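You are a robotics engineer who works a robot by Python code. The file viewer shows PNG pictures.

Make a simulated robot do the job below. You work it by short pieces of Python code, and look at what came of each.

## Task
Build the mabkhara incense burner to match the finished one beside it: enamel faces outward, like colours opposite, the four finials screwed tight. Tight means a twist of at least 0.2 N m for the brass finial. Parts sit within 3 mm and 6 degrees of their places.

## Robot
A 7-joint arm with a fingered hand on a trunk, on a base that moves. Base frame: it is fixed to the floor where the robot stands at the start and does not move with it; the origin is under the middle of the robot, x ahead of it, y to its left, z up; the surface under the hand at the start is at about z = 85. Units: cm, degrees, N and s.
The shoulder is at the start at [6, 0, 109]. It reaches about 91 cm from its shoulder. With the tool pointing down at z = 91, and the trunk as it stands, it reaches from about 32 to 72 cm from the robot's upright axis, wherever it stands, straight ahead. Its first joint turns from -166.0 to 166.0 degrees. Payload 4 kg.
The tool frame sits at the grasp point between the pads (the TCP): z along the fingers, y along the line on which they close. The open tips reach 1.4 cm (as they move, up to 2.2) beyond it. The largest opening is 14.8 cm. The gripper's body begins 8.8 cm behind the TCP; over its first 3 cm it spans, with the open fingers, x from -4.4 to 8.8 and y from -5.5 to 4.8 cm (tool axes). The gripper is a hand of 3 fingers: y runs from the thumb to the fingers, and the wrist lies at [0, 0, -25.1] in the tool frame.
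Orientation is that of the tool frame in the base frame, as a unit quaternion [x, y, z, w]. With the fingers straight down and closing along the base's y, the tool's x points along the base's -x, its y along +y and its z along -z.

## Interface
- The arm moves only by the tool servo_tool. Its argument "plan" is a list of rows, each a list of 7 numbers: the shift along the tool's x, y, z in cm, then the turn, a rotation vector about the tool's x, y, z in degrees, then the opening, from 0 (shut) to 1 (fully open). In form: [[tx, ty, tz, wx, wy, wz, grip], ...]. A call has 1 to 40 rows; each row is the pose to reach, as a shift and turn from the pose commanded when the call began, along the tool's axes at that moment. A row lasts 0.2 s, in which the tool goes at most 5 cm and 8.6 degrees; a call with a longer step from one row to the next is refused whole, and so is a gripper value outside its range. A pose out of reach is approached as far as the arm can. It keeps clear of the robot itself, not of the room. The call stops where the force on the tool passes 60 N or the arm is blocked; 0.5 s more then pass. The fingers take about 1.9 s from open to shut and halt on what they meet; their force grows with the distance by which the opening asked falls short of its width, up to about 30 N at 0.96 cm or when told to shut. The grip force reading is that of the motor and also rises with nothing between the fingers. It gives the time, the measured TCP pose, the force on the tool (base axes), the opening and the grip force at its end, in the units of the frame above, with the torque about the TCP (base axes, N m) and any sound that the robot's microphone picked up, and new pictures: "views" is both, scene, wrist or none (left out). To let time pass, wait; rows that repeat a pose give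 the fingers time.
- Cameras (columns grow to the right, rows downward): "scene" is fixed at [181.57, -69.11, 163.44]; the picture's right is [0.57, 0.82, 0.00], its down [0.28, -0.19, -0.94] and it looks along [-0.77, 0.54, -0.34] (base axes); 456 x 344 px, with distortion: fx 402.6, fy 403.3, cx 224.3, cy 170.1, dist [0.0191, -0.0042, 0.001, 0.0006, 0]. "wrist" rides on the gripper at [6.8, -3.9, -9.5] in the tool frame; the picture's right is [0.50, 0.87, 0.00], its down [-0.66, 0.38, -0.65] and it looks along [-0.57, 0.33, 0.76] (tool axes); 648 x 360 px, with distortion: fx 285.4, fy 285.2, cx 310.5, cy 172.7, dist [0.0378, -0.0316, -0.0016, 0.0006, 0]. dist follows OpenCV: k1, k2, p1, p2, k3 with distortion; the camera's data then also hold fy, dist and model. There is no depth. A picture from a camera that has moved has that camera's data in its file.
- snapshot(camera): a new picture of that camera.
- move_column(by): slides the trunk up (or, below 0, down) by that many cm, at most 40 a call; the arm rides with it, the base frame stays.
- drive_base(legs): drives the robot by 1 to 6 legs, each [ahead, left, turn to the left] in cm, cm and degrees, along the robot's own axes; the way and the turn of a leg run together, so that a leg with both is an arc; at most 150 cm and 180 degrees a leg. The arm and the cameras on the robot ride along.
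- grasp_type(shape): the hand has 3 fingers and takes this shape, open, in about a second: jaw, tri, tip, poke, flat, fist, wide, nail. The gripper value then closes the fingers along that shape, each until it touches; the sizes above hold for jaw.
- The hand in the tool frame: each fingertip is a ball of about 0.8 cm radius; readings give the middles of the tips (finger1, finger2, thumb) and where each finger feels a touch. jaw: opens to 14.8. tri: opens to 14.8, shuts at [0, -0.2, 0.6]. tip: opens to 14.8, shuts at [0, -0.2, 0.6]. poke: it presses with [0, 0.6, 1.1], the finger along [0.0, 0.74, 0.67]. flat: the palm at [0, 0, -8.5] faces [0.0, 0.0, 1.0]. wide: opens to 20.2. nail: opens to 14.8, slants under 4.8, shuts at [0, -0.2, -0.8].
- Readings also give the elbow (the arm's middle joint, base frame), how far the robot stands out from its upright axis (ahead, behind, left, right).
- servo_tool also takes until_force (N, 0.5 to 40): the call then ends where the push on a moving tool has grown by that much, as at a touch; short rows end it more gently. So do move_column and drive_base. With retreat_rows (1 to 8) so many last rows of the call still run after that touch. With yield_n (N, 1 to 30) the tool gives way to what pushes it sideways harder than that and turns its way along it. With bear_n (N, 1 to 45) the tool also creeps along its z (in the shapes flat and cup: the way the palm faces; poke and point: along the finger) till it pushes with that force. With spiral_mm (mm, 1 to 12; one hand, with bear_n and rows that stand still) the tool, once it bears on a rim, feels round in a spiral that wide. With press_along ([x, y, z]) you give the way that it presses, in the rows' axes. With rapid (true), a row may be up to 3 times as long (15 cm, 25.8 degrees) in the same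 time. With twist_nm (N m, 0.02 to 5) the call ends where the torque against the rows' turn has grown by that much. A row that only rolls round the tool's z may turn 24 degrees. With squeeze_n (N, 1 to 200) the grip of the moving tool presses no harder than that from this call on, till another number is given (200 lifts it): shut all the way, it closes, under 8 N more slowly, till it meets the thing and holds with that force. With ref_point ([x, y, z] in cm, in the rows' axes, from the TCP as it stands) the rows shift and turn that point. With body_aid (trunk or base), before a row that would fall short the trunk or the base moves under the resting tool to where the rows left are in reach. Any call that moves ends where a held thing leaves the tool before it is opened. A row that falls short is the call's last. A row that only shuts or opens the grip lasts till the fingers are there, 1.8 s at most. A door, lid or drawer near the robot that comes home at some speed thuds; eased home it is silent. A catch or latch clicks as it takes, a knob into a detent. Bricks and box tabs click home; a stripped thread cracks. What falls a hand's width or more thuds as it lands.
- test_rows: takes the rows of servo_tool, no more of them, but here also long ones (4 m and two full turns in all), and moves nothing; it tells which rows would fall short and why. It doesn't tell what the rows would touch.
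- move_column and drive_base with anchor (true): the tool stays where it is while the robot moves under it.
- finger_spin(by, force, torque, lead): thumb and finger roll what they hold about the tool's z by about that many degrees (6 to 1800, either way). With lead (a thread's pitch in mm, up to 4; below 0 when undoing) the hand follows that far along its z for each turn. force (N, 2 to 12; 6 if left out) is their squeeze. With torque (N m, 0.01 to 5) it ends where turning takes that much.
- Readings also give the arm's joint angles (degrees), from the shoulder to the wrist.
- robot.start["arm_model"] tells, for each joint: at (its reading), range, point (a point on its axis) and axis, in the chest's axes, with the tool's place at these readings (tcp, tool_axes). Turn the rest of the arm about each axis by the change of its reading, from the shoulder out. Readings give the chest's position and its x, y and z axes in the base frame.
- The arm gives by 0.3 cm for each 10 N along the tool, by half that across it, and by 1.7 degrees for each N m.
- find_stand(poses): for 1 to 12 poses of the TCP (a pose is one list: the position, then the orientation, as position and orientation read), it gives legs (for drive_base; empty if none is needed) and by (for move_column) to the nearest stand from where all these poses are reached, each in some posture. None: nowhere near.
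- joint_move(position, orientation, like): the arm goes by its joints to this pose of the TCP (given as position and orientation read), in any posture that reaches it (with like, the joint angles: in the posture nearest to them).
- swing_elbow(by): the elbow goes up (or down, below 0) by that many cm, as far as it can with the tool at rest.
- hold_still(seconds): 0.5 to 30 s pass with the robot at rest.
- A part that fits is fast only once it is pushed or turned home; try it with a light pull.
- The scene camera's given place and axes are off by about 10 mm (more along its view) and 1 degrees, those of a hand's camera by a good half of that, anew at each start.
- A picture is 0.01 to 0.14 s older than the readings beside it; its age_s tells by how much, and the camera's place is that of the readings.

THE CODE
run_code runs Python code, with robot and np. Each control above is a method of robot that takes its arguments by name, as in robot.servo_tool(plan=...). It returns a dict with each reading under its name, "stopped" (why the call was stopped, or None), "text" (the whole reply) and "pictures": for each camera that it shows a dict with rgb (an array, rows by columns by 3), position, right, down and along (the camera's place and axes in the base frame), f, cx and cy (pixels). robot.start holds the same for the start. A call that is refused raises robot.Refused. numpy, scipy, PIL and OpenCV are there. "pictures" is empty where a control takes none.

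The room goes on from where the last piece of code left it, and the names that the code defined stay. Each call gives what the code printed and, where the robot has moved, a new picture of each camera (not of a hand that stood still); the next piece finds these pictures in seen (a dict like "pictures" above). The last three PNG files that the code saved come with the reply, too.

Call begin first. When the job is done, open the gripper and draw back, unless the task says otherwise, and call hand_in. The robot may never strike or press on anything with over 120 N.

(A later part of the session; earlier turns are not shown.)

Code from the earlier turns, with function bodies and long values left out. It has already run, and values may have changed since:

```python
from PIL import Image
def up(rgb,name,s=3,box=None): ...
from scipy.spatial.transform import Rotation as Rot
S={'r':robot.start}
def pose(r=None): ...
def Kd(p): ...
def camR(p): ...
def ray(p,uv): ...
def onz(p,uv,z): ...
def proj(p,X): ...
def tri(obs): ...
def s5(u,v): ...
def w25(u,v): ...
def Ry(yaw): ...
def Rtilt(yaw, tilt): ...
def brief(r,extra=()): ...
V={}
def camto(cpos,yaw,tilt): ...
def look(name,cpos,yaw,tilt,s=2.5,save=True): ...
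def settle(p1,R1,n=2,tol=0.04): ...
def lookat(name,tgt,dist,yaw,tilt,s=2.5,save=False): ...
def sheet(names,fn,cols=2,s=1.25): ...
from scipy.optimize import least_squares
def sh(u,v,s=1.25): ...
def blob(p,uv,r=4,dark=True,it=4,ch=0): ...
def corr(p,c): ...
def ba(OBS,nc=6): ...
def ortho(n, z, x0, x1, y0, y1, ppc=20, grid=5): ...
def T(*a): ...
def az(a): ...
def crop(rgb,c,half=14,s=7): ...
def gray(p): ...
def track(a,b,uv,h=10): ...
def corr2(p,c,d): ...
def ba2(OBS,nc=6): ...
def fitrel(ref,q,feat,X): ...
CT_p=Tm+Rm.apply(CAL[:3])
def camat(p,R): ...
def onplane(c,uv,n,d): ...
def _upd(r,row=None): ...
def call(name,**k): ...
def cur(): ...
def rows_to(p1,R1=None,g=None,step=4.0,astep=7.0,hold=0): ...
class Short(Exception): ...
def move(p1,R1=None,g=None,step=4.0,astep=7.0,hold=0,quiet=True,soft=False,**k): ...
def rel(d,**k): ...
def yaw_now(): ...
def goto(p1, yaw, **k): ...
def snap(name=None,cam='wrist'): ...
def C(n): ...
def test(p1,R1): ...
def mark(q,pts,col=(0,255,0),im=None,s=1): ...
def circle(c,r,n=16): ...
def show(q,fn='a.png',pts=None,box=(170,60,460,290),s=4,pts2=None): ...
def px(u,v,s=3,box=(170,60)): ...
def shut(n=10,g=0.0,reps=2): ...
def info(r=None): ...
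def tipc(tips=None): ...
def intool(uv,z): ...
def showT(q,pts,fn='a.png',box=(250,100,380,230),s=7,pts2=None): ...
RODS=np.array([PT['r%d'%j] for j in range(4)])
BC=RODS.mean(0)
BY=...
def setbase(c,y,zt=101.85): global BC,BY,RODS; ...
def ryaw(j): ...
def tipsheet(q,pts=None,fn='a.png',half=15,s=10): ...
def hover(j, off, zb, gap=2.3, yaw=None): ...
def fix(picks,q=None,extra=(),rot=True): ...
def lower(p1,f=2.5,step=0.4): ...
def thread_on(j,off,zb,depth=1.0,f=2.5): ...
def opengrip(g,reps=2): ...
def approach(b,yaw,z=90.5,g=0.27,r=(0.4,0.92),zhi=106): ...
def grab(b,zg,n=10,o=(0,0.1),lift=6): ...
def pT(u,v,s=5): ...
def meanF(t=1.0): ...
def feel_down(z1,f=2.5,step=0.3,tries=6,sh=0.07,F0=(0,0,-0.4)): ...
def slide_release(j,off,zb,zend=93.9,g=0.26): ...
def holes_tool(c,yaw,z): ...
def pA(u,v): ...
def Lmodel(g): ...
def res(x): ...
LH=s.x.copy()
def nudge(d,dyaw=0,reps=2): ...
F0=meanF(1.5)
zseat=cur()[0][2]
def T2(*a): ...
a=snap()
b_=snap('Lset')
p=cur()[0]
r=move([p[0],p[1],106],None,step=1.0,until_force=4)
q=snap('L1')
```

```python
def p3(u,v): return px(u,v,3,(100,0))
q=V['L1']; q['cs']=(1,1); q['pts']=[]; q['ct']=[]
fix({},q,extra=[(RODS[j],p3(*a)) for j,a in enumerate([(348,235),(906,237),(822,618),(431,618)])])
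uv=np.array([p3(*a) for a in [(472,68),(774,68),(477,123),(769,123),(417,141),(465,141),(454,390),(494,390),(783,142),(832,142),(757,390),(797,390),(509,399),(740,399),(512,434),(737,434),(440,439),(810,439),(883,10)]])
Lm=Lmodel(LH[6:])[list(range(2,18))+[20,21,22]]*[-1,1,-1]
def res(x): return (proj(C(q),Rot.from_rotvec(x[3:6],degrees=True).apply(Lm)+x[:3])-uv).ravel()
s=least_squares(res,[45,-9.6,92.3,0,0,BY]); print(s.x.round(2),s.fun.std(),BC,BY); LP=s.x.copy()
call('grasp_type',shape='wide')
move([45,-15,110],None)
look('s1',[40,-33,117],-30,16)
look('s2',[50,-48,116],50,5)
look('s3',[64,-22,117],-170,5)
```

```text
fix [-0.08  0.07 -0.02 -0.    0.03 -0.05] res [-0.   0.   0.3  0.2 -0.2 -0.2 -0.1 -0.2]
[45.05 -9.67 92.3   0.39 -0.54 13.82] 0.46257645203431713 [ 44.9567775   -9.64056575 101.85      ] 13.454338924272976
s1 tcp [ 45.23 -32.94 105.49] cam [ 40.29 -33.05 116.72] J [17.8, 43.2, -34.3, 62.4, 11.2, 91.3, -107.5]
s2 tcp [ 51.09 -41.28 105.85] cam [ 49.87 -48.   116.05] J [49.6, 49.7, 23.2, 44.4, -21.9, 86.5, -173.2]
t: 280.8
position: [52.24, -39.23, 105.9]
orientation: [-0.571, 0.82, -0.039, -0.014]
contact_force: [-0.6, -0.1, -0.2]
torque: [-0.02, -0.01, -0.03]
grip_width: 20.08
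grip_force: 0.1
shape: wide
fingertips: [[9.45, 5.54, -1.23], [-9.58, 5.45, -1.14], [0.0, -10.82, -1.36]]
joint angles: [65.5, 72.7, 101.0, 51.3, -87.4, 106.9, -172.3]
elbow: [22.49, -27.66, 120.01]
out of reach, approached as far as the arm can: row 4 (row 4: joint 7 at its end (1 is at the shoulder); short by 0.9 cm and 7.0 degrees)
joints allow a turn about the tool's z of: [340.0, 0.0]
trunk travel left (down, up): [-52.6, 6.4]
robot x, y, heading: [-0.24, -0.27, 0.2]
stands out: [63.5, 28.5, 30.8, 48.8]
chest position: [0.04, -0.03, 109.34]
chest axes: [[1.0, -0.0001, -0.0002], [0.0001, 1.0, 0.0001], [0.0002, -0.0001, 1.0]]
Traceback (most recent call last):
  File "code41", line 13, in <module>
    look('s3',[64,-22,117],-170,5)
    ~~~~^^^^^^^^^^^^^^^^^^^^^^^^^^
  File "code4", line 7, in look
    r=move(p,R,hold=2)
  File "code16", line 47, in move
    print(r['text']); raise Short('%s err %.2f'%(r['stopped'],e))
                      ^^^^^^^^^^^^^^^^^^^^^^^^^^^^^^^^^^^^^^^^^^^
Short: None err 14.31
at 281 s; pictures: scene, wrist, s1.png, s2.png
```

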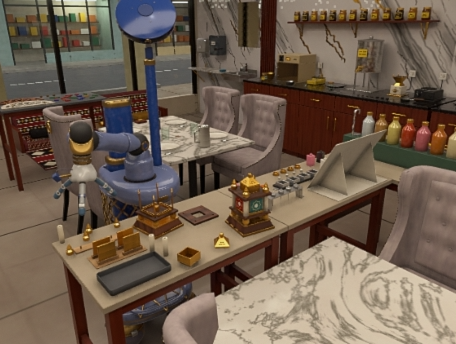

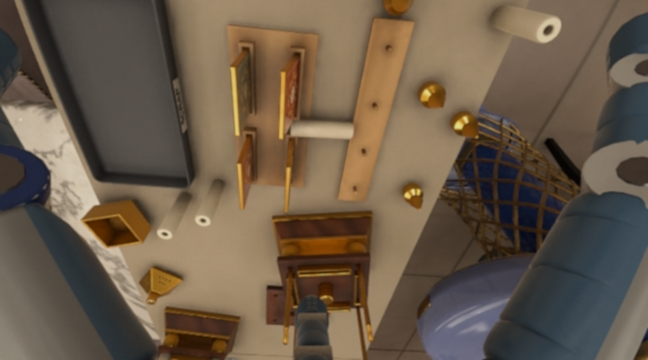

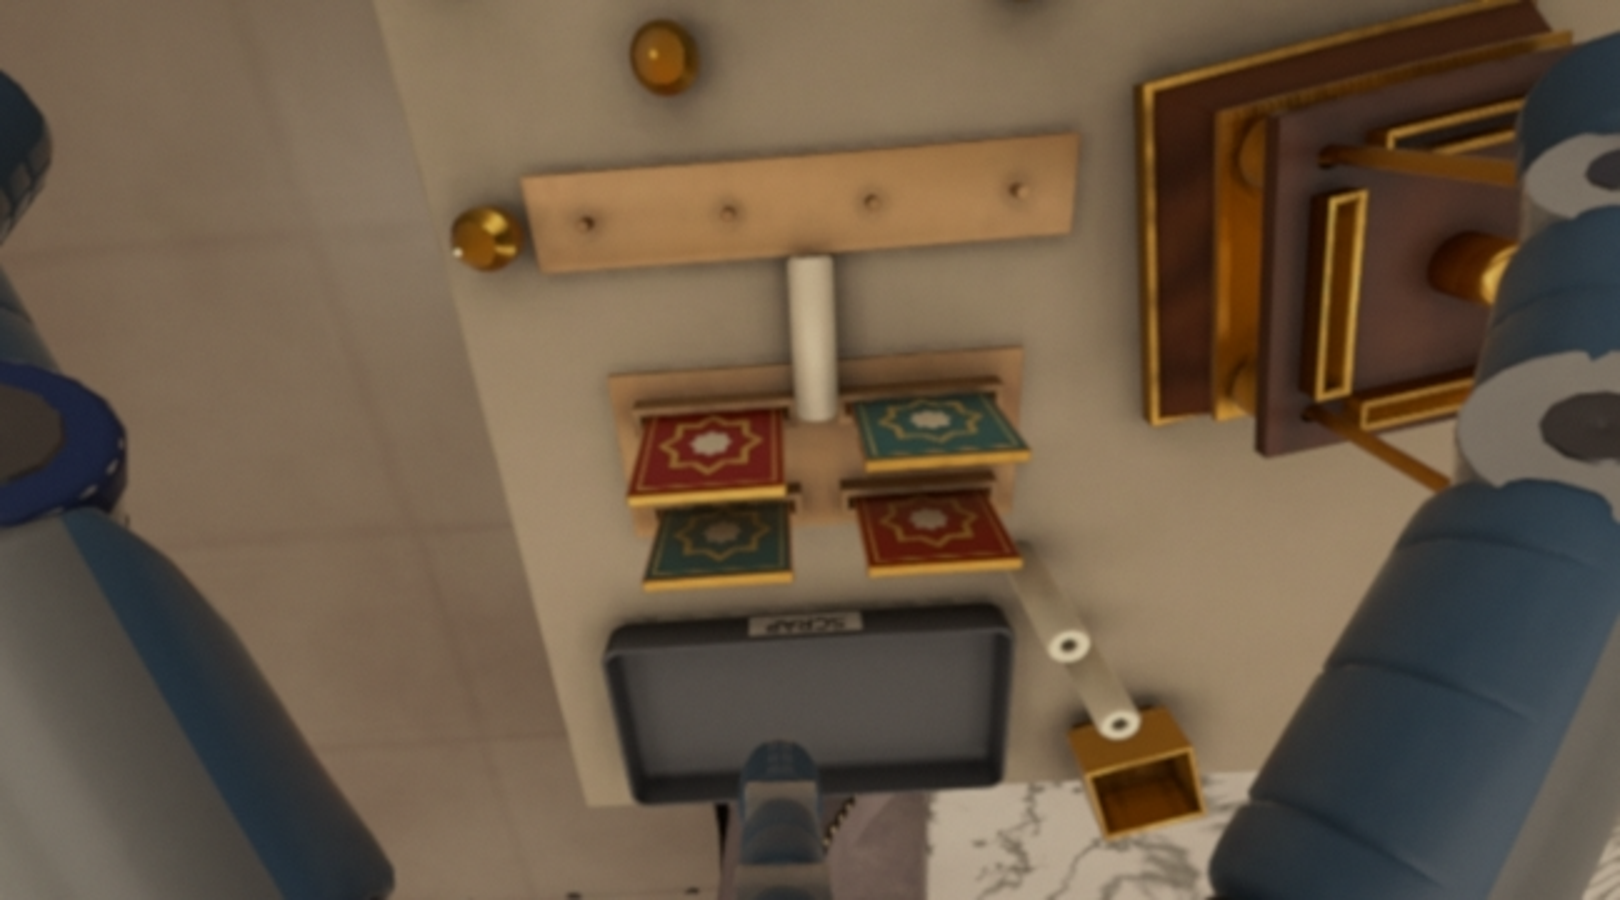

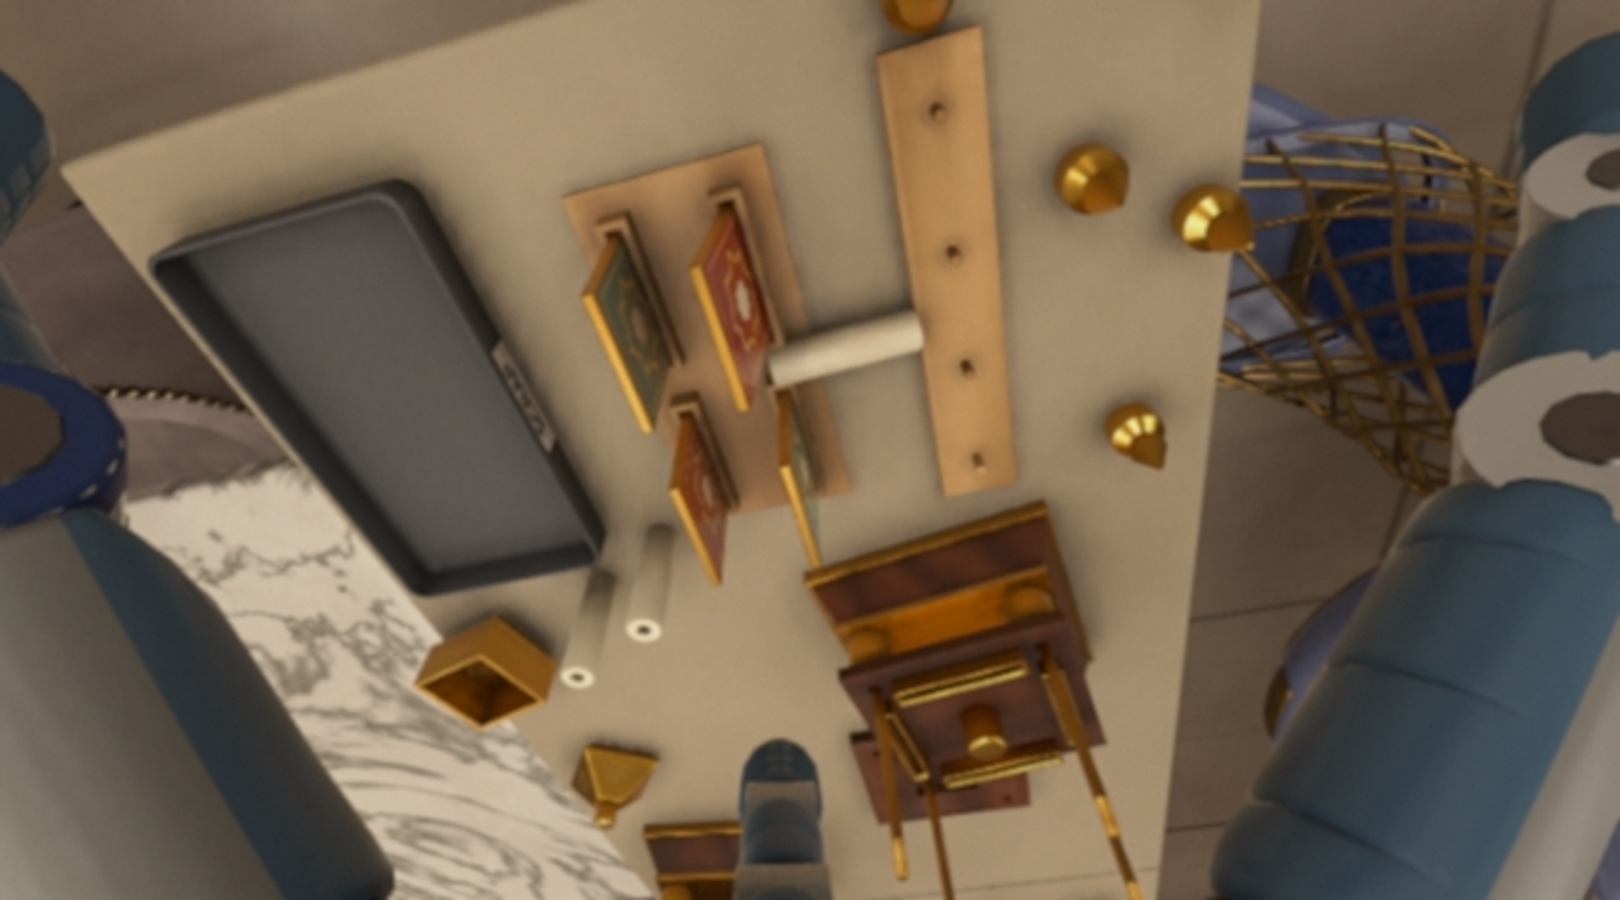

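```python
q=snap('s3')
def wp(u,v): return w25(u,v)
c2=T2(('v1',wp(356,190)),('s3',(547,30)),('r3',sh(1478,757)))
print('col2',c2)
print('col0',T2(('s1',wp(1068,645)),('s2',wp(644,629))),'col1',T2(('s1',wp(1119,724)),('s2',wp(578,677))))
print('fin A',T2(('v1',wp(419,423)),('s1',wp(457,252)),('r2',sh(332,790))))
print('fin B',T2(('v1',wp(575,283)),('s1',wp(654,56)),('s2',wp(1122,203)),('v2',wp(98,231))))
print('fin C',T2(('s2',wp(1252,246)),('v2',wp(136,118))))
print('fin D',T2(('s2',wp(1163,466)),('v2',wp(377,162)),('r3',sh(1299,682))))
for nm,a in {'redF-':[('v1',(544,624)),('s1',(630,500)),('s2',(695,268))],'redF+':[('v1',(674,615)),('s1',(785,492)),('s2',(744,406))],
 'grnF-':[('v1',(743,587)),('s1',(867,466)),('s2',(782,462))],'grnF+':[('v1',(871,579)),('s1',(1029,455)),('v2',(383,536))],
 'grnB-':[('v1',(554,703)),('s1',(645,585)),('s2',(587,298))],'grnB+':[('v1',(684,693)),('s1',(792,577)),('s2',(649,431))],
 'redB-':[('v1',(751,686)),('s1',(870,571)),('s2',(674,486))],'redB+':[('v1',(878,678)),('s1',(1021,564)),('s2',(718,581))]}.items():
    print(nm,T(*a))
print('lying -x end',T(('v1',(705,424)),('s1',(810,257)),('s2',(918,331))),'+x end',T(('v1',(713,553)),('s1',(816,414)),('s2',(775,368))))
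move(cur()[0]+[-2,0,4],Ry(20))
r=call('swing_elbow',by=20); print(r['elbow'],r['joint angles'])
goto([55,-22,110],-60); print(S['r']['elbow'],S['r']['joint angles'])
call('grasp_type',shape='tip')
```

```text
col2 (array([ 34.65, -45.3 ,  91.99]), [[-0.5, -0.1], [2.1, 1.1], [0.2, -1.3]])
col0 (array([ 62.02, -20.12,  92.03]), [[-0.0, -0.1], [-0.0, 0.1]]) col1 (array([ 66.7 , -17.  ,  92.11]), [[-0.1, -0.2], [-0.1, 0.2]])
fin A (array([ 45.36, -45.5 ,  88.46]), [[-0.2, 1.0], [0.3, 0.6], [-0.9, -0.3]])
fin B (array([ 38.52, -37.17,  88.97]), [[-0.3, 0.2], [0.5, -0.7], [-0.6, 0.0], [-0.3, -0.2]])
fin C (array([ 33.44, -34.48,  89.08]), [[-1.1, 0.2], [-0.6, -0.8]])
fin D (array([ 35.39, -23.59,  88.99]), [[-1.0, -0.1], [-0.3, -0.4], [-0.3, 0.5]])
redF- (array([ 54.48, -38.91,  91.99]), [[-0.4, 0.2], [0.6, -0.1], [0.1, -0.2]])
redF+ (array([ 54.1 , -32.71,  91.99]), [[-0.4, -0.2], [0.1, -0.6], [-0.7, 0.6]])
grnF- (array([ 53.03, -29.4 ,  91.71]), [[-0.3, 1.1], [0.5, -1.1], [0.1, -0.1]])
grnF+ (array([ 52.42, -23.29,  92.25]), [[0.1, 0.4], [-0.1, -0.1], [0.0, -0.3]])
grnB- (array([ 58.52, -38.62,  92.21]), [[-0.2, 0.6], [0.4, -0.0], [0.6, -0.5]])
grnB+ (array([ 58.13, -32.37,  92.15]), [[-0.5, 0.3], [0.5, -0.5], [-0.2, 0.1]])
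redB- (array([ 57.99, -29.1 ,  91.91]), [[-0.2, 0.5], [0.1, -0.7], [-0.1, 0.2]])
redB+ (array([ 57.48, -22.91,  92.14]), [[0.0, -0.1], [-0.6, -0.9], [-0.5, 0.8]])
lying -x end (array([ 46.  , -31.5 ,  85.92]), [[-0.2, 0.4], [0.6, -0.2], [0.3, -0.3]]) +x end (array([ 53.  , -31.2 ,  86.71]), [[-0.1, 0.1], [0.1, -0.2], [-0.1, 0.1]])
[24.53, -20.52, 128.81] [51.4, 49.4, 29.7, 38.4, -22.6, 96.0, -143.5]
[23.96, -11.25, 135.72] [34.9, 32.8, 18.0, 65.8, -9.5, 82.3, -48.1]
at 288 s; pictures: scene, wrist
```

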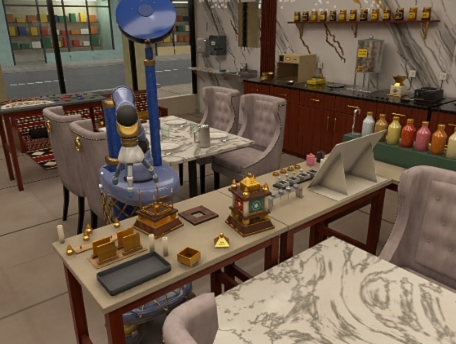

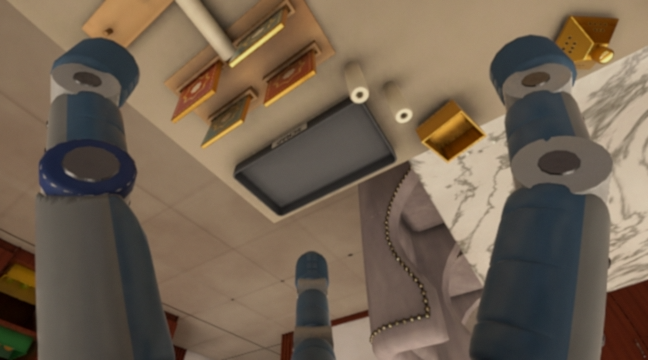

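```python
c1=np.array([66.62,-17.0,92.15])
print(test([c1[0],c1[1],91.5],Ry(4)))
approach(c1,4,z=95.5,g=0.23,r=(0.38,0.9),zhi=104); info()
```

```text
every row is in reach
fingertips at the last pose, as now bent (base frame): [[59.0, -13.2, 90.9], [73.4, -12.2, 90.9], [67.1, -25.0, 90.8]]
p [ 66.63 -16.99  95.51] F [0.43, 0.02, -0.5] T [0.01, -0.02, 0.0] w 3.32 gf 0.1 tips [[2.14, 1.17, 0.63], [-2.06, 1.29, 0.5], [0.0, -2.57, 0.58]] stop None {}
at 292 s; pictures: scene, wrist, a.png
```

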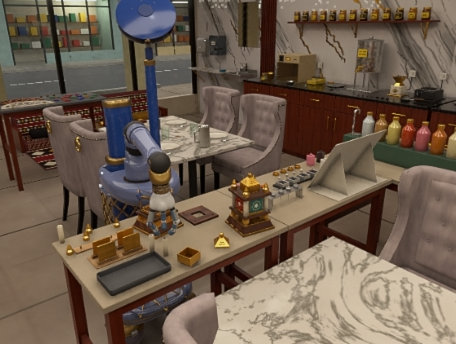

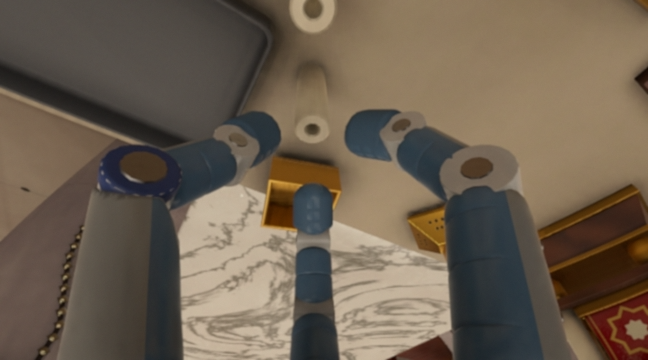

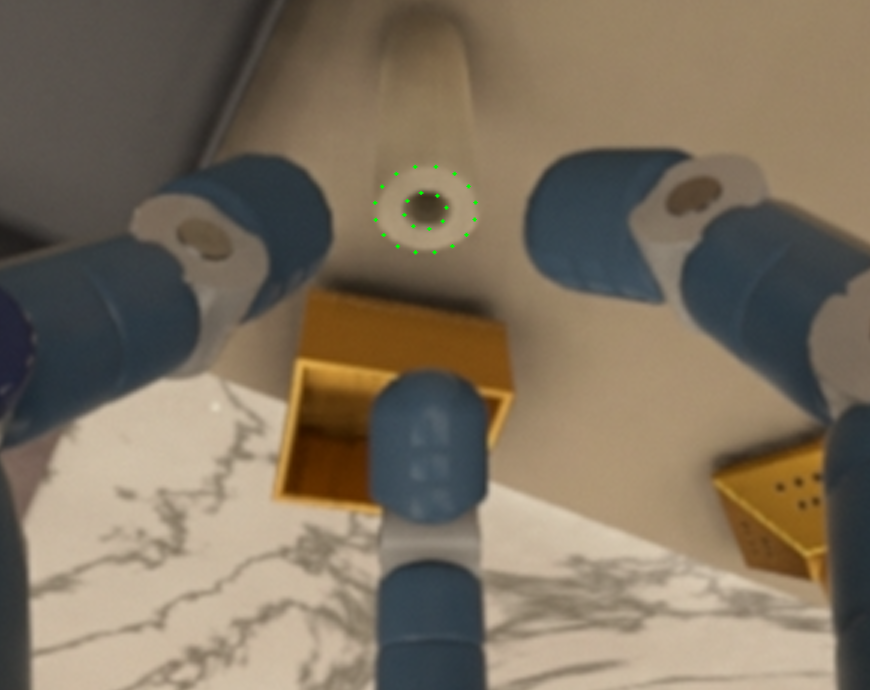

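```python
def grab(b,zg,n=10,o=(0,0.0),lift=6,n0=6):
    R=cur()[1]; t=np.array([b[0],b[1],0])-R.apply([o[0],o[1],0])
    move([t[0],t[1],cur()[0][2]-0.7],None)
    r=move([t[0],t[1],zg],None,step=1,until_force=4)
    if r['stopped']: info(); raise Short('touch')
    r=shut(n0,reps=4); r=shut(n,reps=4); z=cur()[0][2]; info(); snap('h0')
    rel([0,0,lift/2],step=1); r=rel([0,0,lift/2],hold=2); info(); snap('h1'); return z
b=onz(C('g0'),[px(427,208)],92.15)[0]; print(b)
zg=grab(b,91.5,n=14,lift=10); print(tipc())
o=tipc()[0]
move([58,-14,106],None)
q=hover(2,o,zg-84.95,gap=3.2)
def colpts(o,zg,o2=None):
    o2=o if o2 is None else o2
    return np.r_[circle([o[0],o[1],zg-92.15],0.9,20),circle([o2[0],o2[1],zg-84.95],0.9,20)]
showT(q,colpts(o,zg),'b.png',box=(260,40,370,220),s=5)
```

```text
[ 66.55190695 -16.99894111  92.15      ]
p [ 66.48 -17.11  91.4 ] F [0.2, 0.31, -0.07] T [0.03, -0.03, 0.02] w 1.65 gf 13.8 tips [[1.19, 0.69, 0.55], [-1.3, 0.71, 0.51], [0.01, -1.54, 0.55]] stop None {'touch': [[0.79, 0.41, 0.55], [-0.84, 0.54, 0.42], [0.06, -1.06, 0.49]]}
p [ 66.52 -17.1  101.4 ] F [-0.37, -0.02, 0.62] T [0.0, -0.03, -0.01] w 1.67 gf 14.3 tips [[1.19, 0.69, 0.55], [-1.3, 0.71, 0.51], [0.01, -1.54, 0.55]] stop None {'touch': [[0.78, 0.43, 0.53], [-0.75, 0.4, 0.55], [0.02, -0.97, 0.5]]}
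(array([-0.06122581, -0.0751137 ]), np.float64(1.4666168557727148))
p [ 48.53  -4.1  111.43] F [-0.27, -0.3, -0.8] T [-0.04, 0.03, 0.01] w 1.62 gf 14.3 tips [[1.25, 0.7, 0.55], [-1.3, 0.71, 0.51], [0.01, -1.54, 0.55]] stop None {'touch': [[0.82, 0.32, 0.49], [-0.93, 0.37, 0.53], [-0.04, -1.01, 0.47]]}
at 309 s; pictures: scene, wrist, a.png, b.png
```

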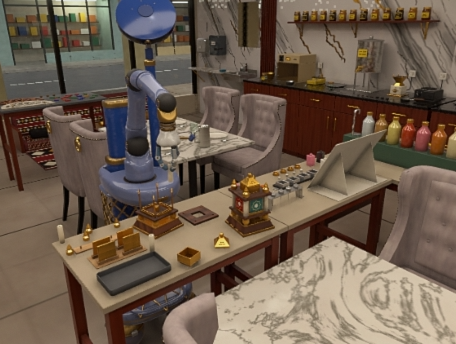

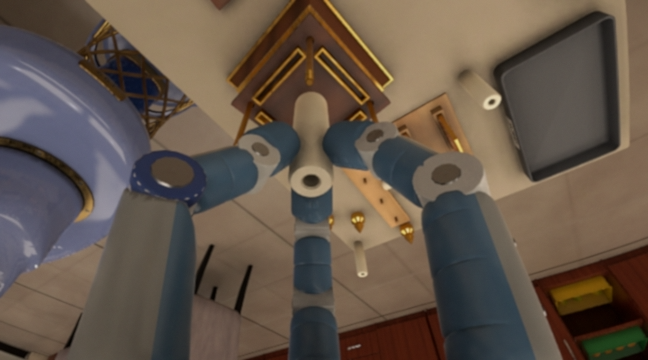

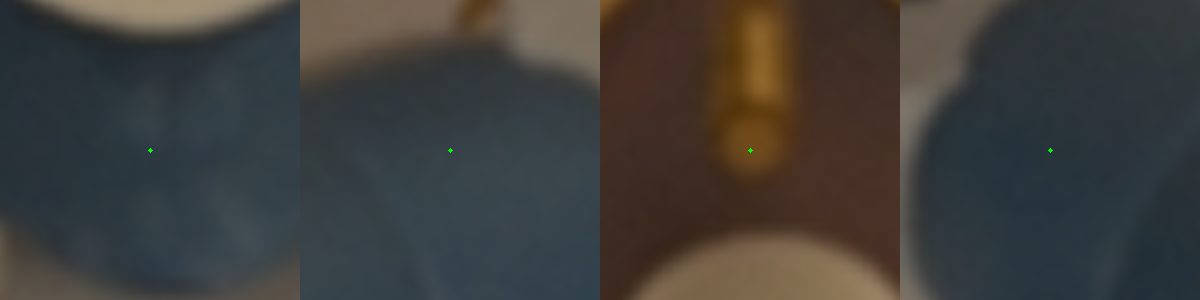

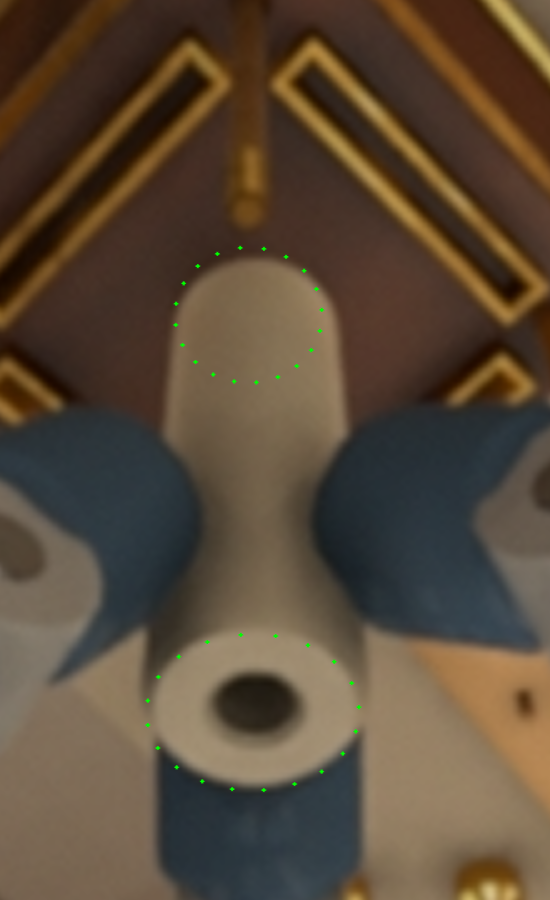

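```python
def pC(u,v): return px(u,v,5,(260,40))
def foot(uv,zb,r=1.0):
    e=intool(uv,zb-0.1); d=CT_p[:2]-e[:2]; return e[:2]-d/np.linalg.norm(d)*r
print('top',intool(pC(255,707),zg-92.15),'foot',foot(pC(256,257),zg-84.95))
ims=[showT(V[n],colpts(o,zg),None,box=(280,70,345,215),s=5) for n in('h0','h1','hv')]
Image.fromarray(np.hstack(ims)).save('b.png')
```

```text
top [ 0.03627319 -0.10535165 -0.74627056] foot [-0.15963112  0.11559129]
at 309 s; pictures: b.png
```

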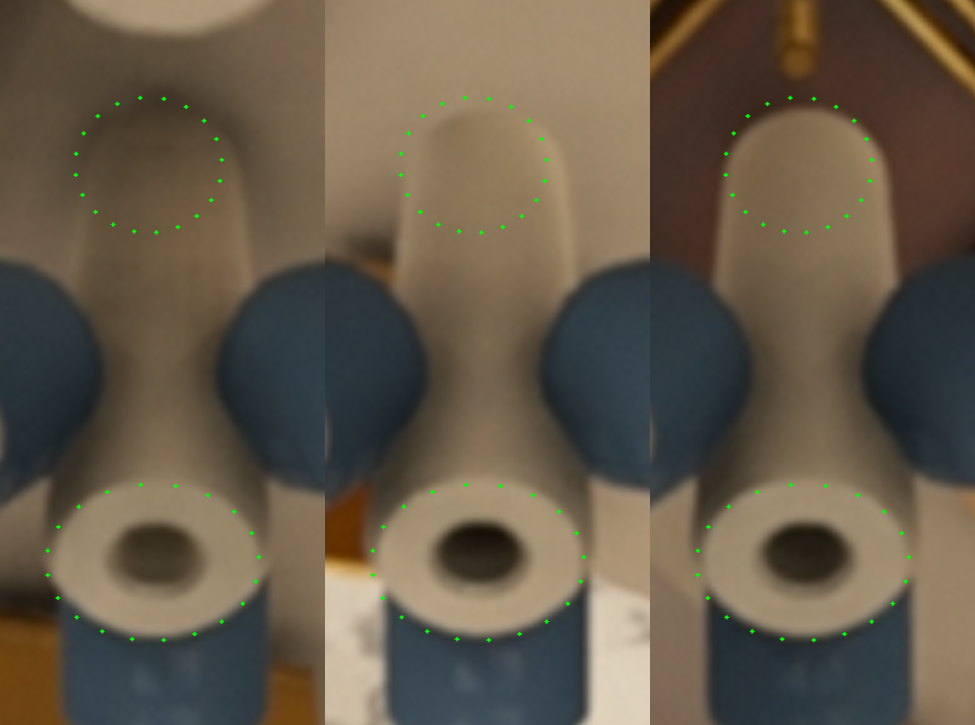

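```python
def col_on(j,off,zb,zplate=92.3):
    p,R=cur(); tgt=RODS[j]-R.apply([off[0],off[1],zb])
    move(tgt+[0,0,0.7],None,step=0.8,hold=1); F0=meanF(1.0); print('F0',F0)
    if not feel_down(tgt[2]-1.5,2.5,0.25,F0=F0): raise Short('rim')
    if not feel_down(zplate+zb+1.6,3.0,0.5,tries=10,F0=F0): raise Short('slide')
    ok=feel_down(zplate+zb-0.4,3.0,0.2,tries=4,F0=F0)
    print('foot z',cur()[0][2]-zb,ok)
fix({2:(750,145)})
col_on(2,[-0.13,0.08],zg-84.98)
show(snap(),s=3)
```

```text
fix [-0.02 -0.03  0.   -0.    0.    0.  ] res [-0.  0.]
F0 [-0.36 -0.03  0.04]
p [ 48.53  -4.03 106.77] F [0.5, -1.0, -0.6] T [0.01, 0.0, -0.01] w 1.64 gf 14.2 tips [[1.25, 0.7, 0.55], [-1.3, 0.71, 0.51], [0.01, -1.54, 0.55]] stop None {'touch': [[0.83, 0.39, 0.49], [-0.88, 0.4, 0.49], [-0.03, -1.01, 0.48]]}
p [ 48.54  -4.01 100.36] F [0.9, -1.3, 0.0] T [-0.04, 0.03, -0.02] w 1.64 gf 13.5 tips [[1.25, 0.7, 0.63], [-1.3, 0.86, 0.54], [0.01, -1.54, 0.55]] stop None {'touch': [[0.77, 0.47, 0.67], [-0.87, 0.51, 0.57], [-0.05, -1.0, 0.55]]}
  stop z [48.49 -4.02 98.69] F [ 0.76 -0.69  1.55]
  stop z [48.52 -4.1  98.82] F [ 0.27 -0.02  1.62]
foot z 92.39627055516273 False
at 323 s; pictures: scene, wrist, a.png
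```

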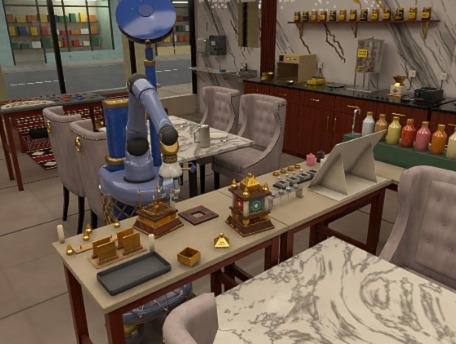

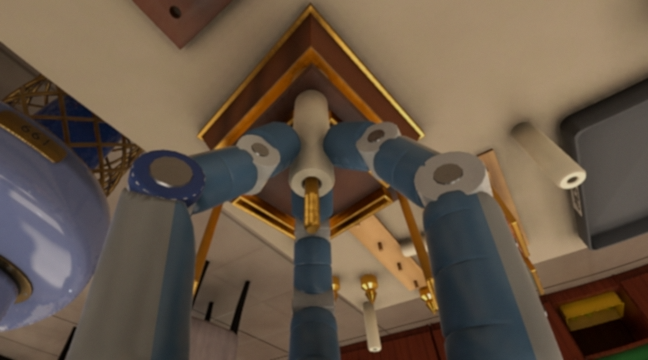

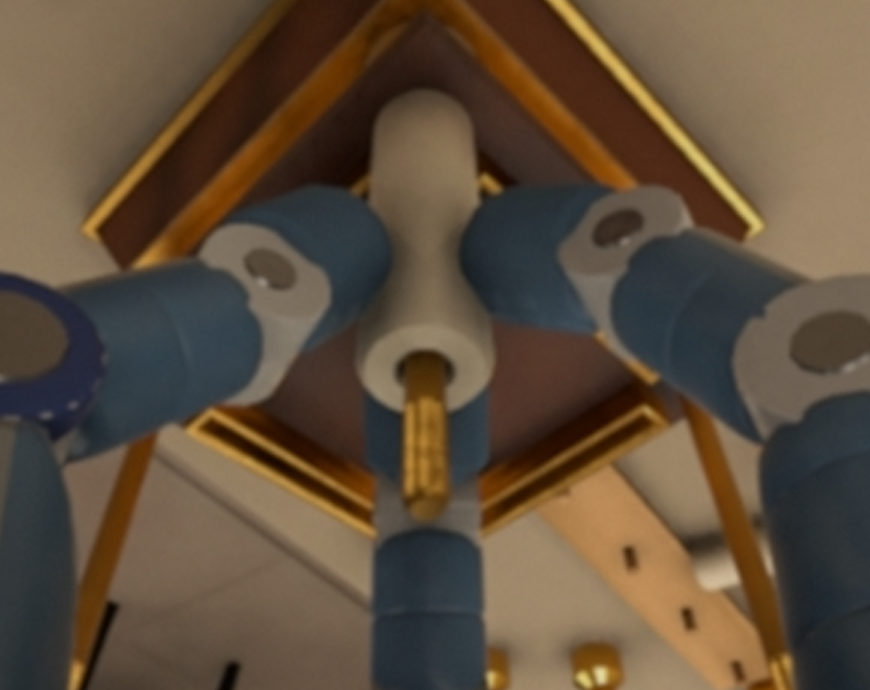

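```python
def release_up(g=0.22,z=106):
    opengrip(g,3); info(); p=cur()[0]
    r=move([p[0],p[1],z],None,step=1.5,until_force=5)
    if r['stopped']: info(); raise Short('up')
release_up()
c0=np.array([61.9,-20.12,92.1])
approach(c0,4-120,z=95.5,g=0.22,r=(0.38,0.9),zhi=106); info()
```

```text
p [48.51 -4.06 98.73] F [-0.03, -0.12, 0.81] T [-0.04, 0.02, 0.02] w 3.42 gf 0.1 tips [[2.13, 1.29, 0.43], [-2.06, 1.17, 0.69], [0.04, -2.31, 0.45]] stop None {}
p [ 61.89 -20.11  95.48] F [0.04, -0.06, -0.06] T [0.02, -0.03, 0.01] w 3.44 gf 0.0 tips [[2.13, 1.29, 0.43], [-2.06, 1.17, 0.69], [0.04, -2.31, 0.45]] stop None {}
at 331 s; pictures: scene, wrist, a.png
```

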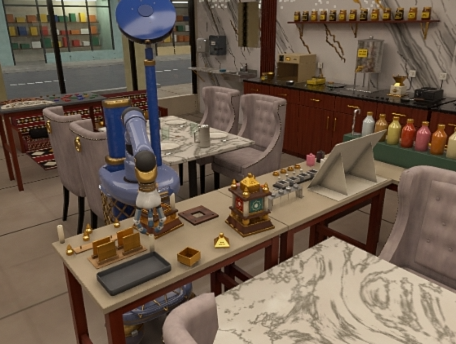

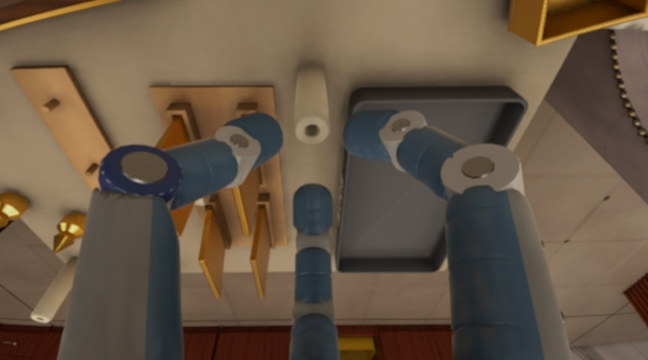

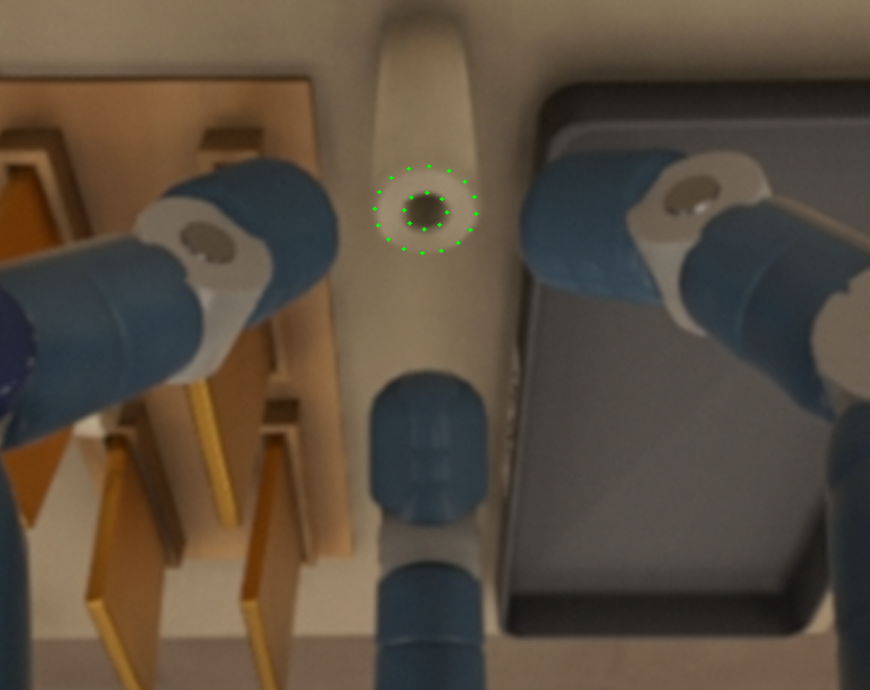

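```python
b=onz(C('g0'),[px(426,212)],92.1)[0]; print(b)
zg=grab(b,91.5,n=14,lift=10); print(tipc())
o=tipc()[0]
move([60,-18,112],None)
q=hover(3,o,zg-84.98,gap=3.2)
showT(q,colpts(o,zg),'b.png',box=(260,40,370,220),s=5)
```

```text
[ 61.91592061 -20.14347513  92.1       ]
p [ 62.02 -20.05  91.44] F [-0.18, 0.24, -0.3] T [-0.01, 0.01, 0.02] w 1.72 gf 14.0 tips [[1.27, 0.73, 0.45], [-1.3, 0.66, 0.56], [-0.04, -1.46, 0.5]] stop None {'touch': [[0.93, 0.33, 0.55], [-0.66, 0.47, 0.46], [0.02, -0.96, 0.52]]}
p [ 61.96 -20.01 101.54] F [-0.33, 0.34, 0.05] T [-0.01, -0.01, -0.01] w 1.72 gf 13.8 tips [[1.27, 0.73, 0.45], [-1.3, 0.66, 0.56], [-0.04, -1.46, 0.5]] stop None {'touch': [[0.86, 0.43, 0.51], [-0.69, 0.53, 0.52], [0.12, -1.0, 0.5]]}
(array([0.0039154 , 0.00053462]), np.float64(1.4611946997590883))
p [ 50.53 -12.99 111.57] F [-0.29, 0.51, -0.61] T [-0.01, 0.02, 0.0] w 1.8 gf 14.0 tips [[1.27, 0.73, 0.45], [-1.16, 0.67, 0.56], [-0.04, -1.46, 0.5]] stop None {'touch': [[0.86, 0.44, 0.51], [-0.75, 0.47, 0.52], [0.11, -1.01, 0.53]]}
at 346 s; pictures: scene, wrist, a.png, b.png
```

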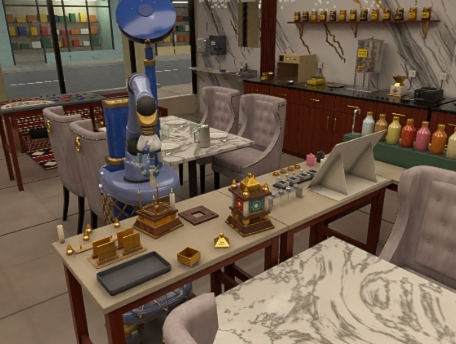

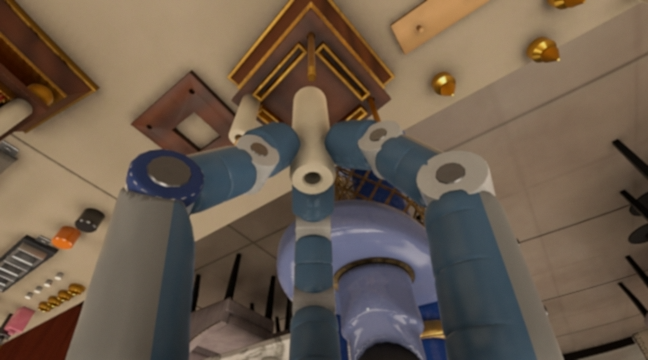

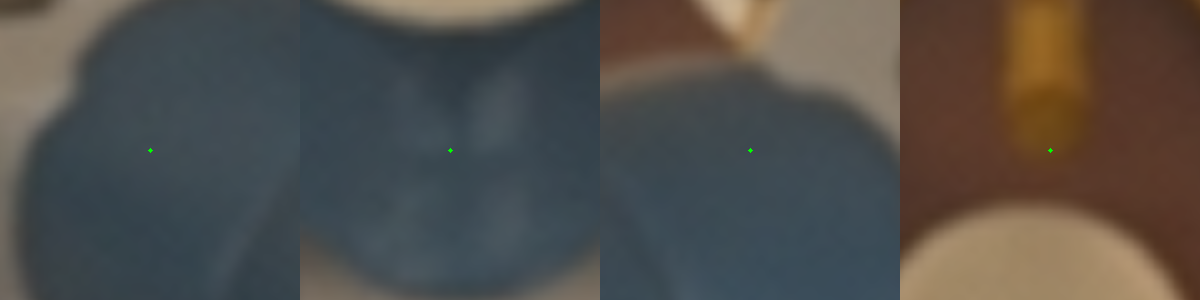

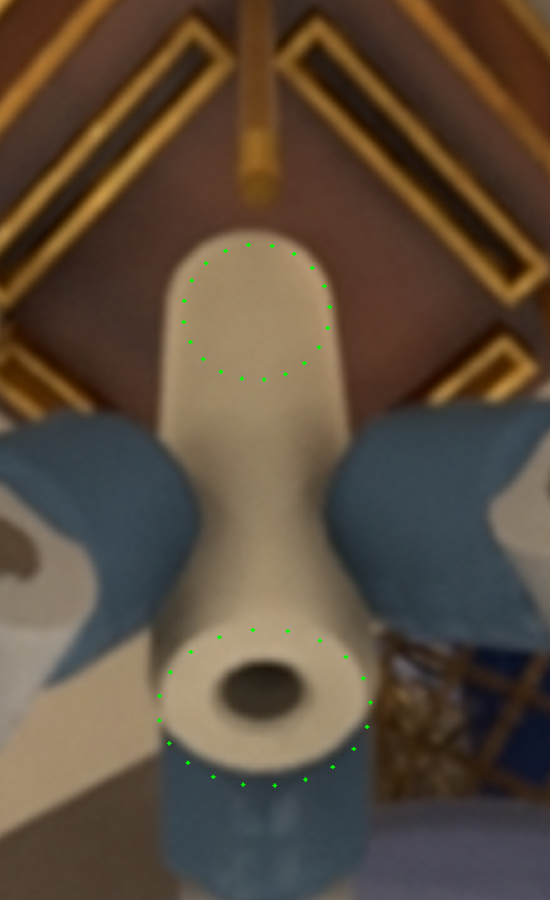

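```python
f_=foot(pC(250,229),zg-84.98); print('top',intool(pC(263,695),zg-92.1),'foot',f_)
fix({3:(1049,126)})
col_on(3,f_,zg-84.98)
show(snap(),'b.png',s=2)
assert abs(cur()[0][2]-(zg-84.98)-92.3)<0.35
release_up()
c2=np.array([34.6,-45.3,92.1])
approach(c2,-100,z=95.5,g=0.23,r=(0.38,0.9),zhi=106); info(); print(S['r']['joint angles'])
```

```text
top [ 0.1201287  -0.07466545 -0.65935613] foot [ 0.09656512 -0.12280598]
fix [-0.15  0.08  0.    0.    0.   -0.  ] res [0. 0.]
F0 [-0.09 -0.02 -0.38]
p [ 50.46 -13.12 106.78] F [-0.4, -0.4, 0.0] T [0.0, 0.02, -0.02] w 1.75 gf 14.0 tips [[1.27, 0.73, 0.45], [-1.2, 0.61, 0.6], [-0.04, -1.59, 0.49]] stop None {'touch': [[0.8, 0.31, 0.51], [-0.7, 0.38, 0.48], [0.09, -1.08, 0.55]]}
  stop z [ 50.61 -13.12 100.92] F [-0.21  1.18 -0.15]
p [ 50.49 -13.14 100.38] F [0.6, 1.4, 0.9] T [0.02, -0.01, 0.0] w 1.72 gf 13.7 tips [[1.27, 0.73, 0.45], [-1.29, 0.65, 0.47], [-0.04, -1.59, 0.49]] stop None {'touch': [[0.91, 0.29, 0.51], [-0.69, 0.37, 0.42], [0.11, -1.12, 0.44]]}
  stop z [ 50.48 -13.2   98.76] F [0.29 0.1  1.93]
foot z 92.29935613357877 False
p [ 50.43 -13.13  98.76] F [0.05, 0.19, 0.77] T [-0.03, 0.03, 0.01] w 3.33 gf 0.0 tips [[2.14, 1.2, 0.56], [-2.13, 1.27, 0.62], [-0.01, -2.39, 0.55]] stop None {}
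p [ 34.56 -45.44  95.5 ] F [-0.39, 0.02, -0.29] T [-0.01, 0.03, 0.0] w 3.52 gf 0.1 tips [[2.22, 1.21, 0.64], [-2.19, 1.13, 0.56], [0.05, -2.46, 0.44]] stop None {}
[60.6, 38.3, 4.3, 81.2, -3.3, 60.5, -45.2]
at 372 s; pictures: scene, wrist, b.png, a.png
```

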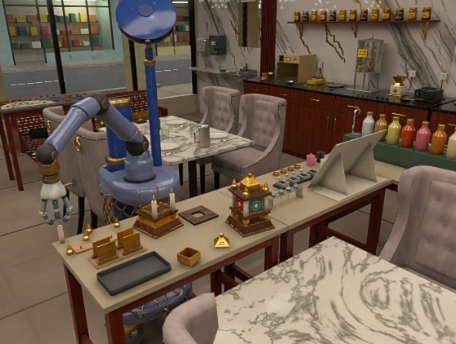

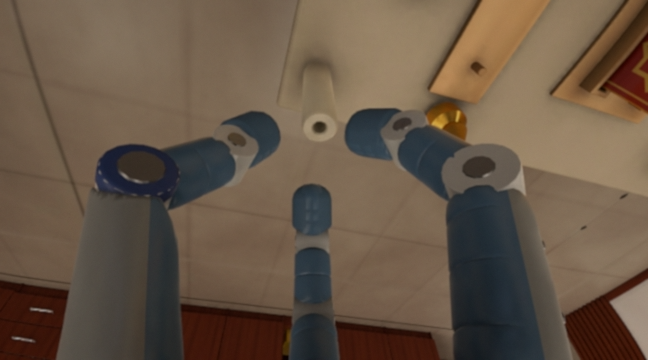

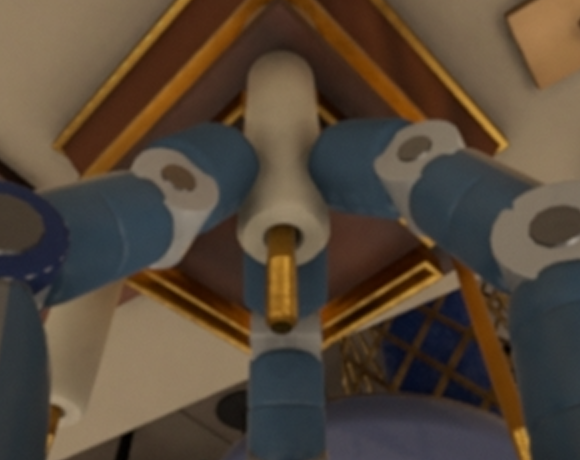

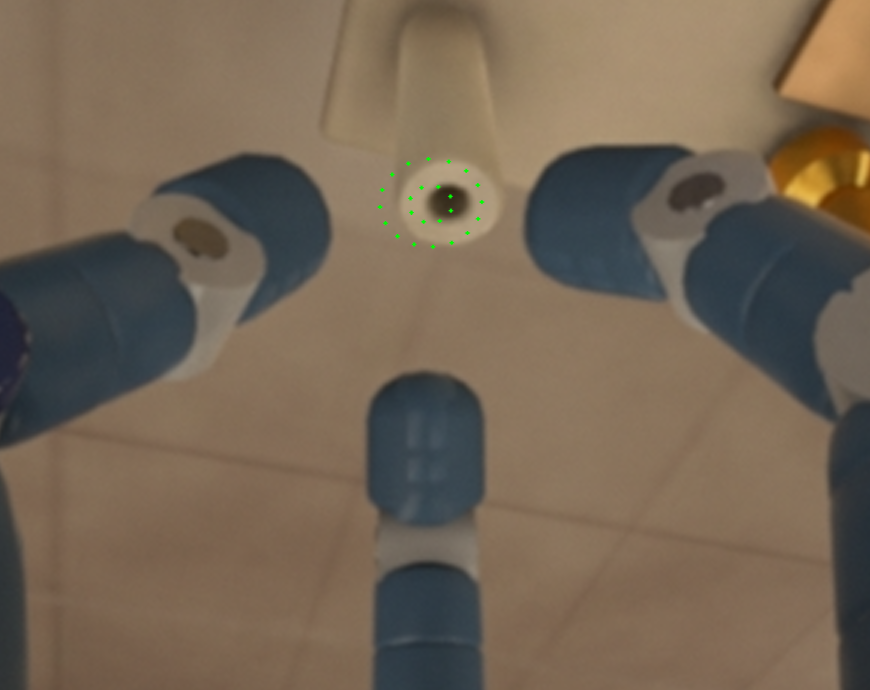

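```python
b=onz(C('g0'),[px(449,203)],92.1)[0]; print(b)
zg=grab(b,91.5,n=14,lift=10); print(tipc())
o=tipc()[0]
q=hover(1,o,zg-84.98,gap=3.2)
showT(q,colpts(o,zg),'b.png',box=(260,40,370,220),s=5)
```

```text
[ 34.90340762 -45.17089868  92.1       ]
p [ 35.03 -45.17  91.46] F [-0.03, -0.03, 0.02] T [0.06, 0.0, -0.04] w 1.78 gf 14.1 tips [[1.18, 0.69, 0.49], [-1.21, 0.72, 0.49], [-0.03, -1.61, 0.47]] stop None {'touch': [[0.89, 0.29, 0.49], [-0.74, 0.52, 0.45], [0.1, -1.13, 0.56]]}
p [ 34.95 -45.14 101.56] F [-0.09, 0.27, 0.19] T [0.02, 0.0, -0.02] w 1.78 gf 14.0 tips [[1.29, 0.63, 0.52], [-1.21, 0.72, 0.49], [-0.03, -1.61, 0.47]] stop None {'touch': [[0.93, 0.24, 0.45], [-0.68, 0.43, 0.51], [0.09, -1.13, 0.48]]}
(array([ 0.01118766, -0.12534273]), np.float64(1.4852284790863537))
p [ 39.52  -6.26 111.35] F [0.18, 0.1, -0.34] T [-0.02, -0.03, -0.03] w 1.79 gf 14.3 tips [[1.29, 0.63, 0.52], [-1.2, 0.6, 0.47], [-0.03, -1.61, 0.47]] stop None {'touch': [[0.88, 0.28, 0.48], [-0.76, 0.39, 0.52], [0.1, -1.06, 0.51]]}
at 384 s; pictures: scene, wrist, a.png, b.png
```

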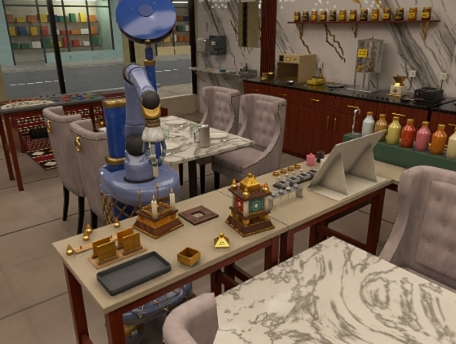

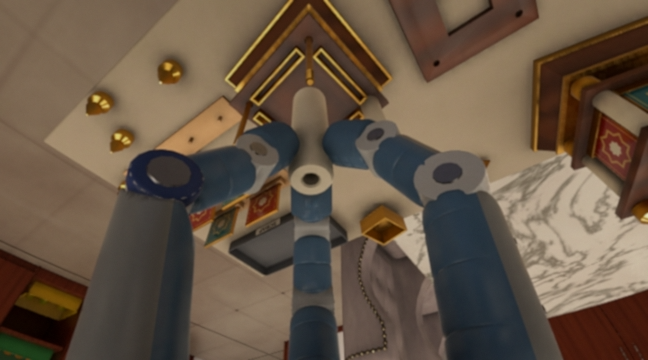

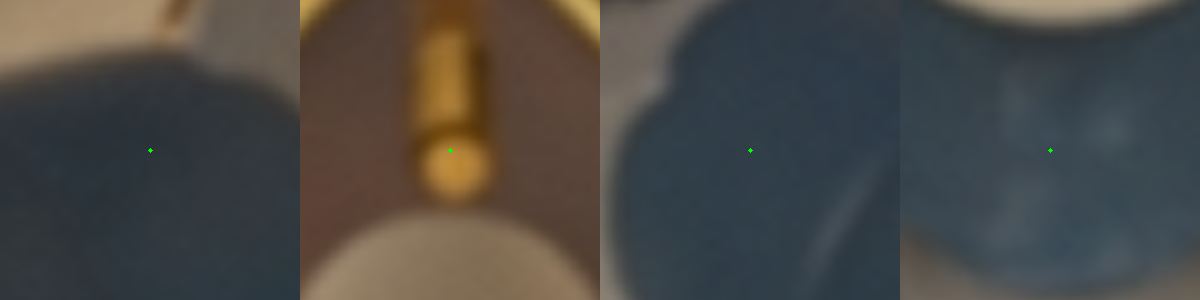

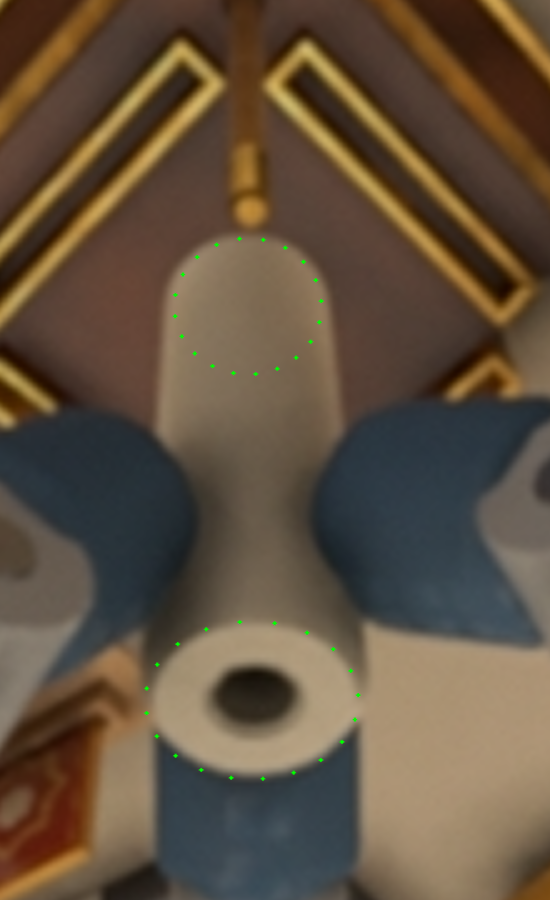

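```python
f_=foot(pC(247,234),zg-84.98); print('top',intool(pC(255,699),zg-92.1),'foot',f_)
fix({1:(454,168)})
col_on(1,f_,zg-84.98)
show(snap(),'b.png',s=2)
assert abs(cur()[0][2]-(zg-84.98)-92.3)<0.35
release_up()
RY=3.9  # rack's turn
def panelpts(c,yaw,w=6.2,t=0.4,z0=85.3,z1=92.0):
    R=Rot.from_euler('z',yaw,degrees=True)
    return np.array([R.apply([a*t/2,b*w/2,0])+[c[0],c[1],z] for z in(z1,z0) for a in(-1,1) for b in(-1,1)])
pg=np.array([52.72,-26.35,92.0])
goto([pg[0],pg[1],106],RY-90,g=0.4); move([pg[0]-1,pg[1],98],Ry(RY-90),hold=2)
q=snap('p0'); show(q,pts=panelpts(pg,RY),box=(170,20,460,250),s=4)
```

```text
top [ 0.03341586 -0.1026432  -0.64141505] foot [ 0.01706006 -0.12350934]
fix [-0.12  0.04 -0.    0.    0.   -0.  ] res [-0. -0.]
F0 [-0.08 -0.21 -0.16]
p [ 39.57  -6.21 106.83] F [-0.2, 0.1, 0.0] T [0.02, 0.0, -0.02] w 1.8 gf 14.8 tips [[1.13, 0.63, 0.59], [-1.21, 0.66, 0.43], [-0.03, -1.61, 0.47]] stop None {'touch': [[0.93, 0.36, 0.52], [-0.79, 0.4, 0.49], [0.06, -0.9, 0.51]]}
p [ 39.57  -6.23 100.37] F [1.3, 0.4, 0.1] T [0.05, 0.0, -0.02] w 1.81 gf 14.2 tips [[1.13, 0.63, 0.59], [-1.3, 0.66, 0.49], [0.04, -1.52, 0.41]] stop None {'touch': [[0.79, 0.4, 0.44], [-0.84, 0.49, 0.53], [0.07, -1.07, 0.44]]}
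  stop z [39.63 -6.36 98.72] F [0.   0.13 1.5 ]
foot z 92.24141505094714 False
p [39.55 -6.25 98.75] F [-0.01, -0.39, 0.58] T [-0.05, -0.01, 0.04] w 3.24 gf 0.1 tips [[2.04, 1.2, 0.58], [-1.97, 1.2, 0.55], [0.06, -2.41, 0.61]] stop None {}
at 402 s; pictures: scene, wrist, b.png, a.png
```

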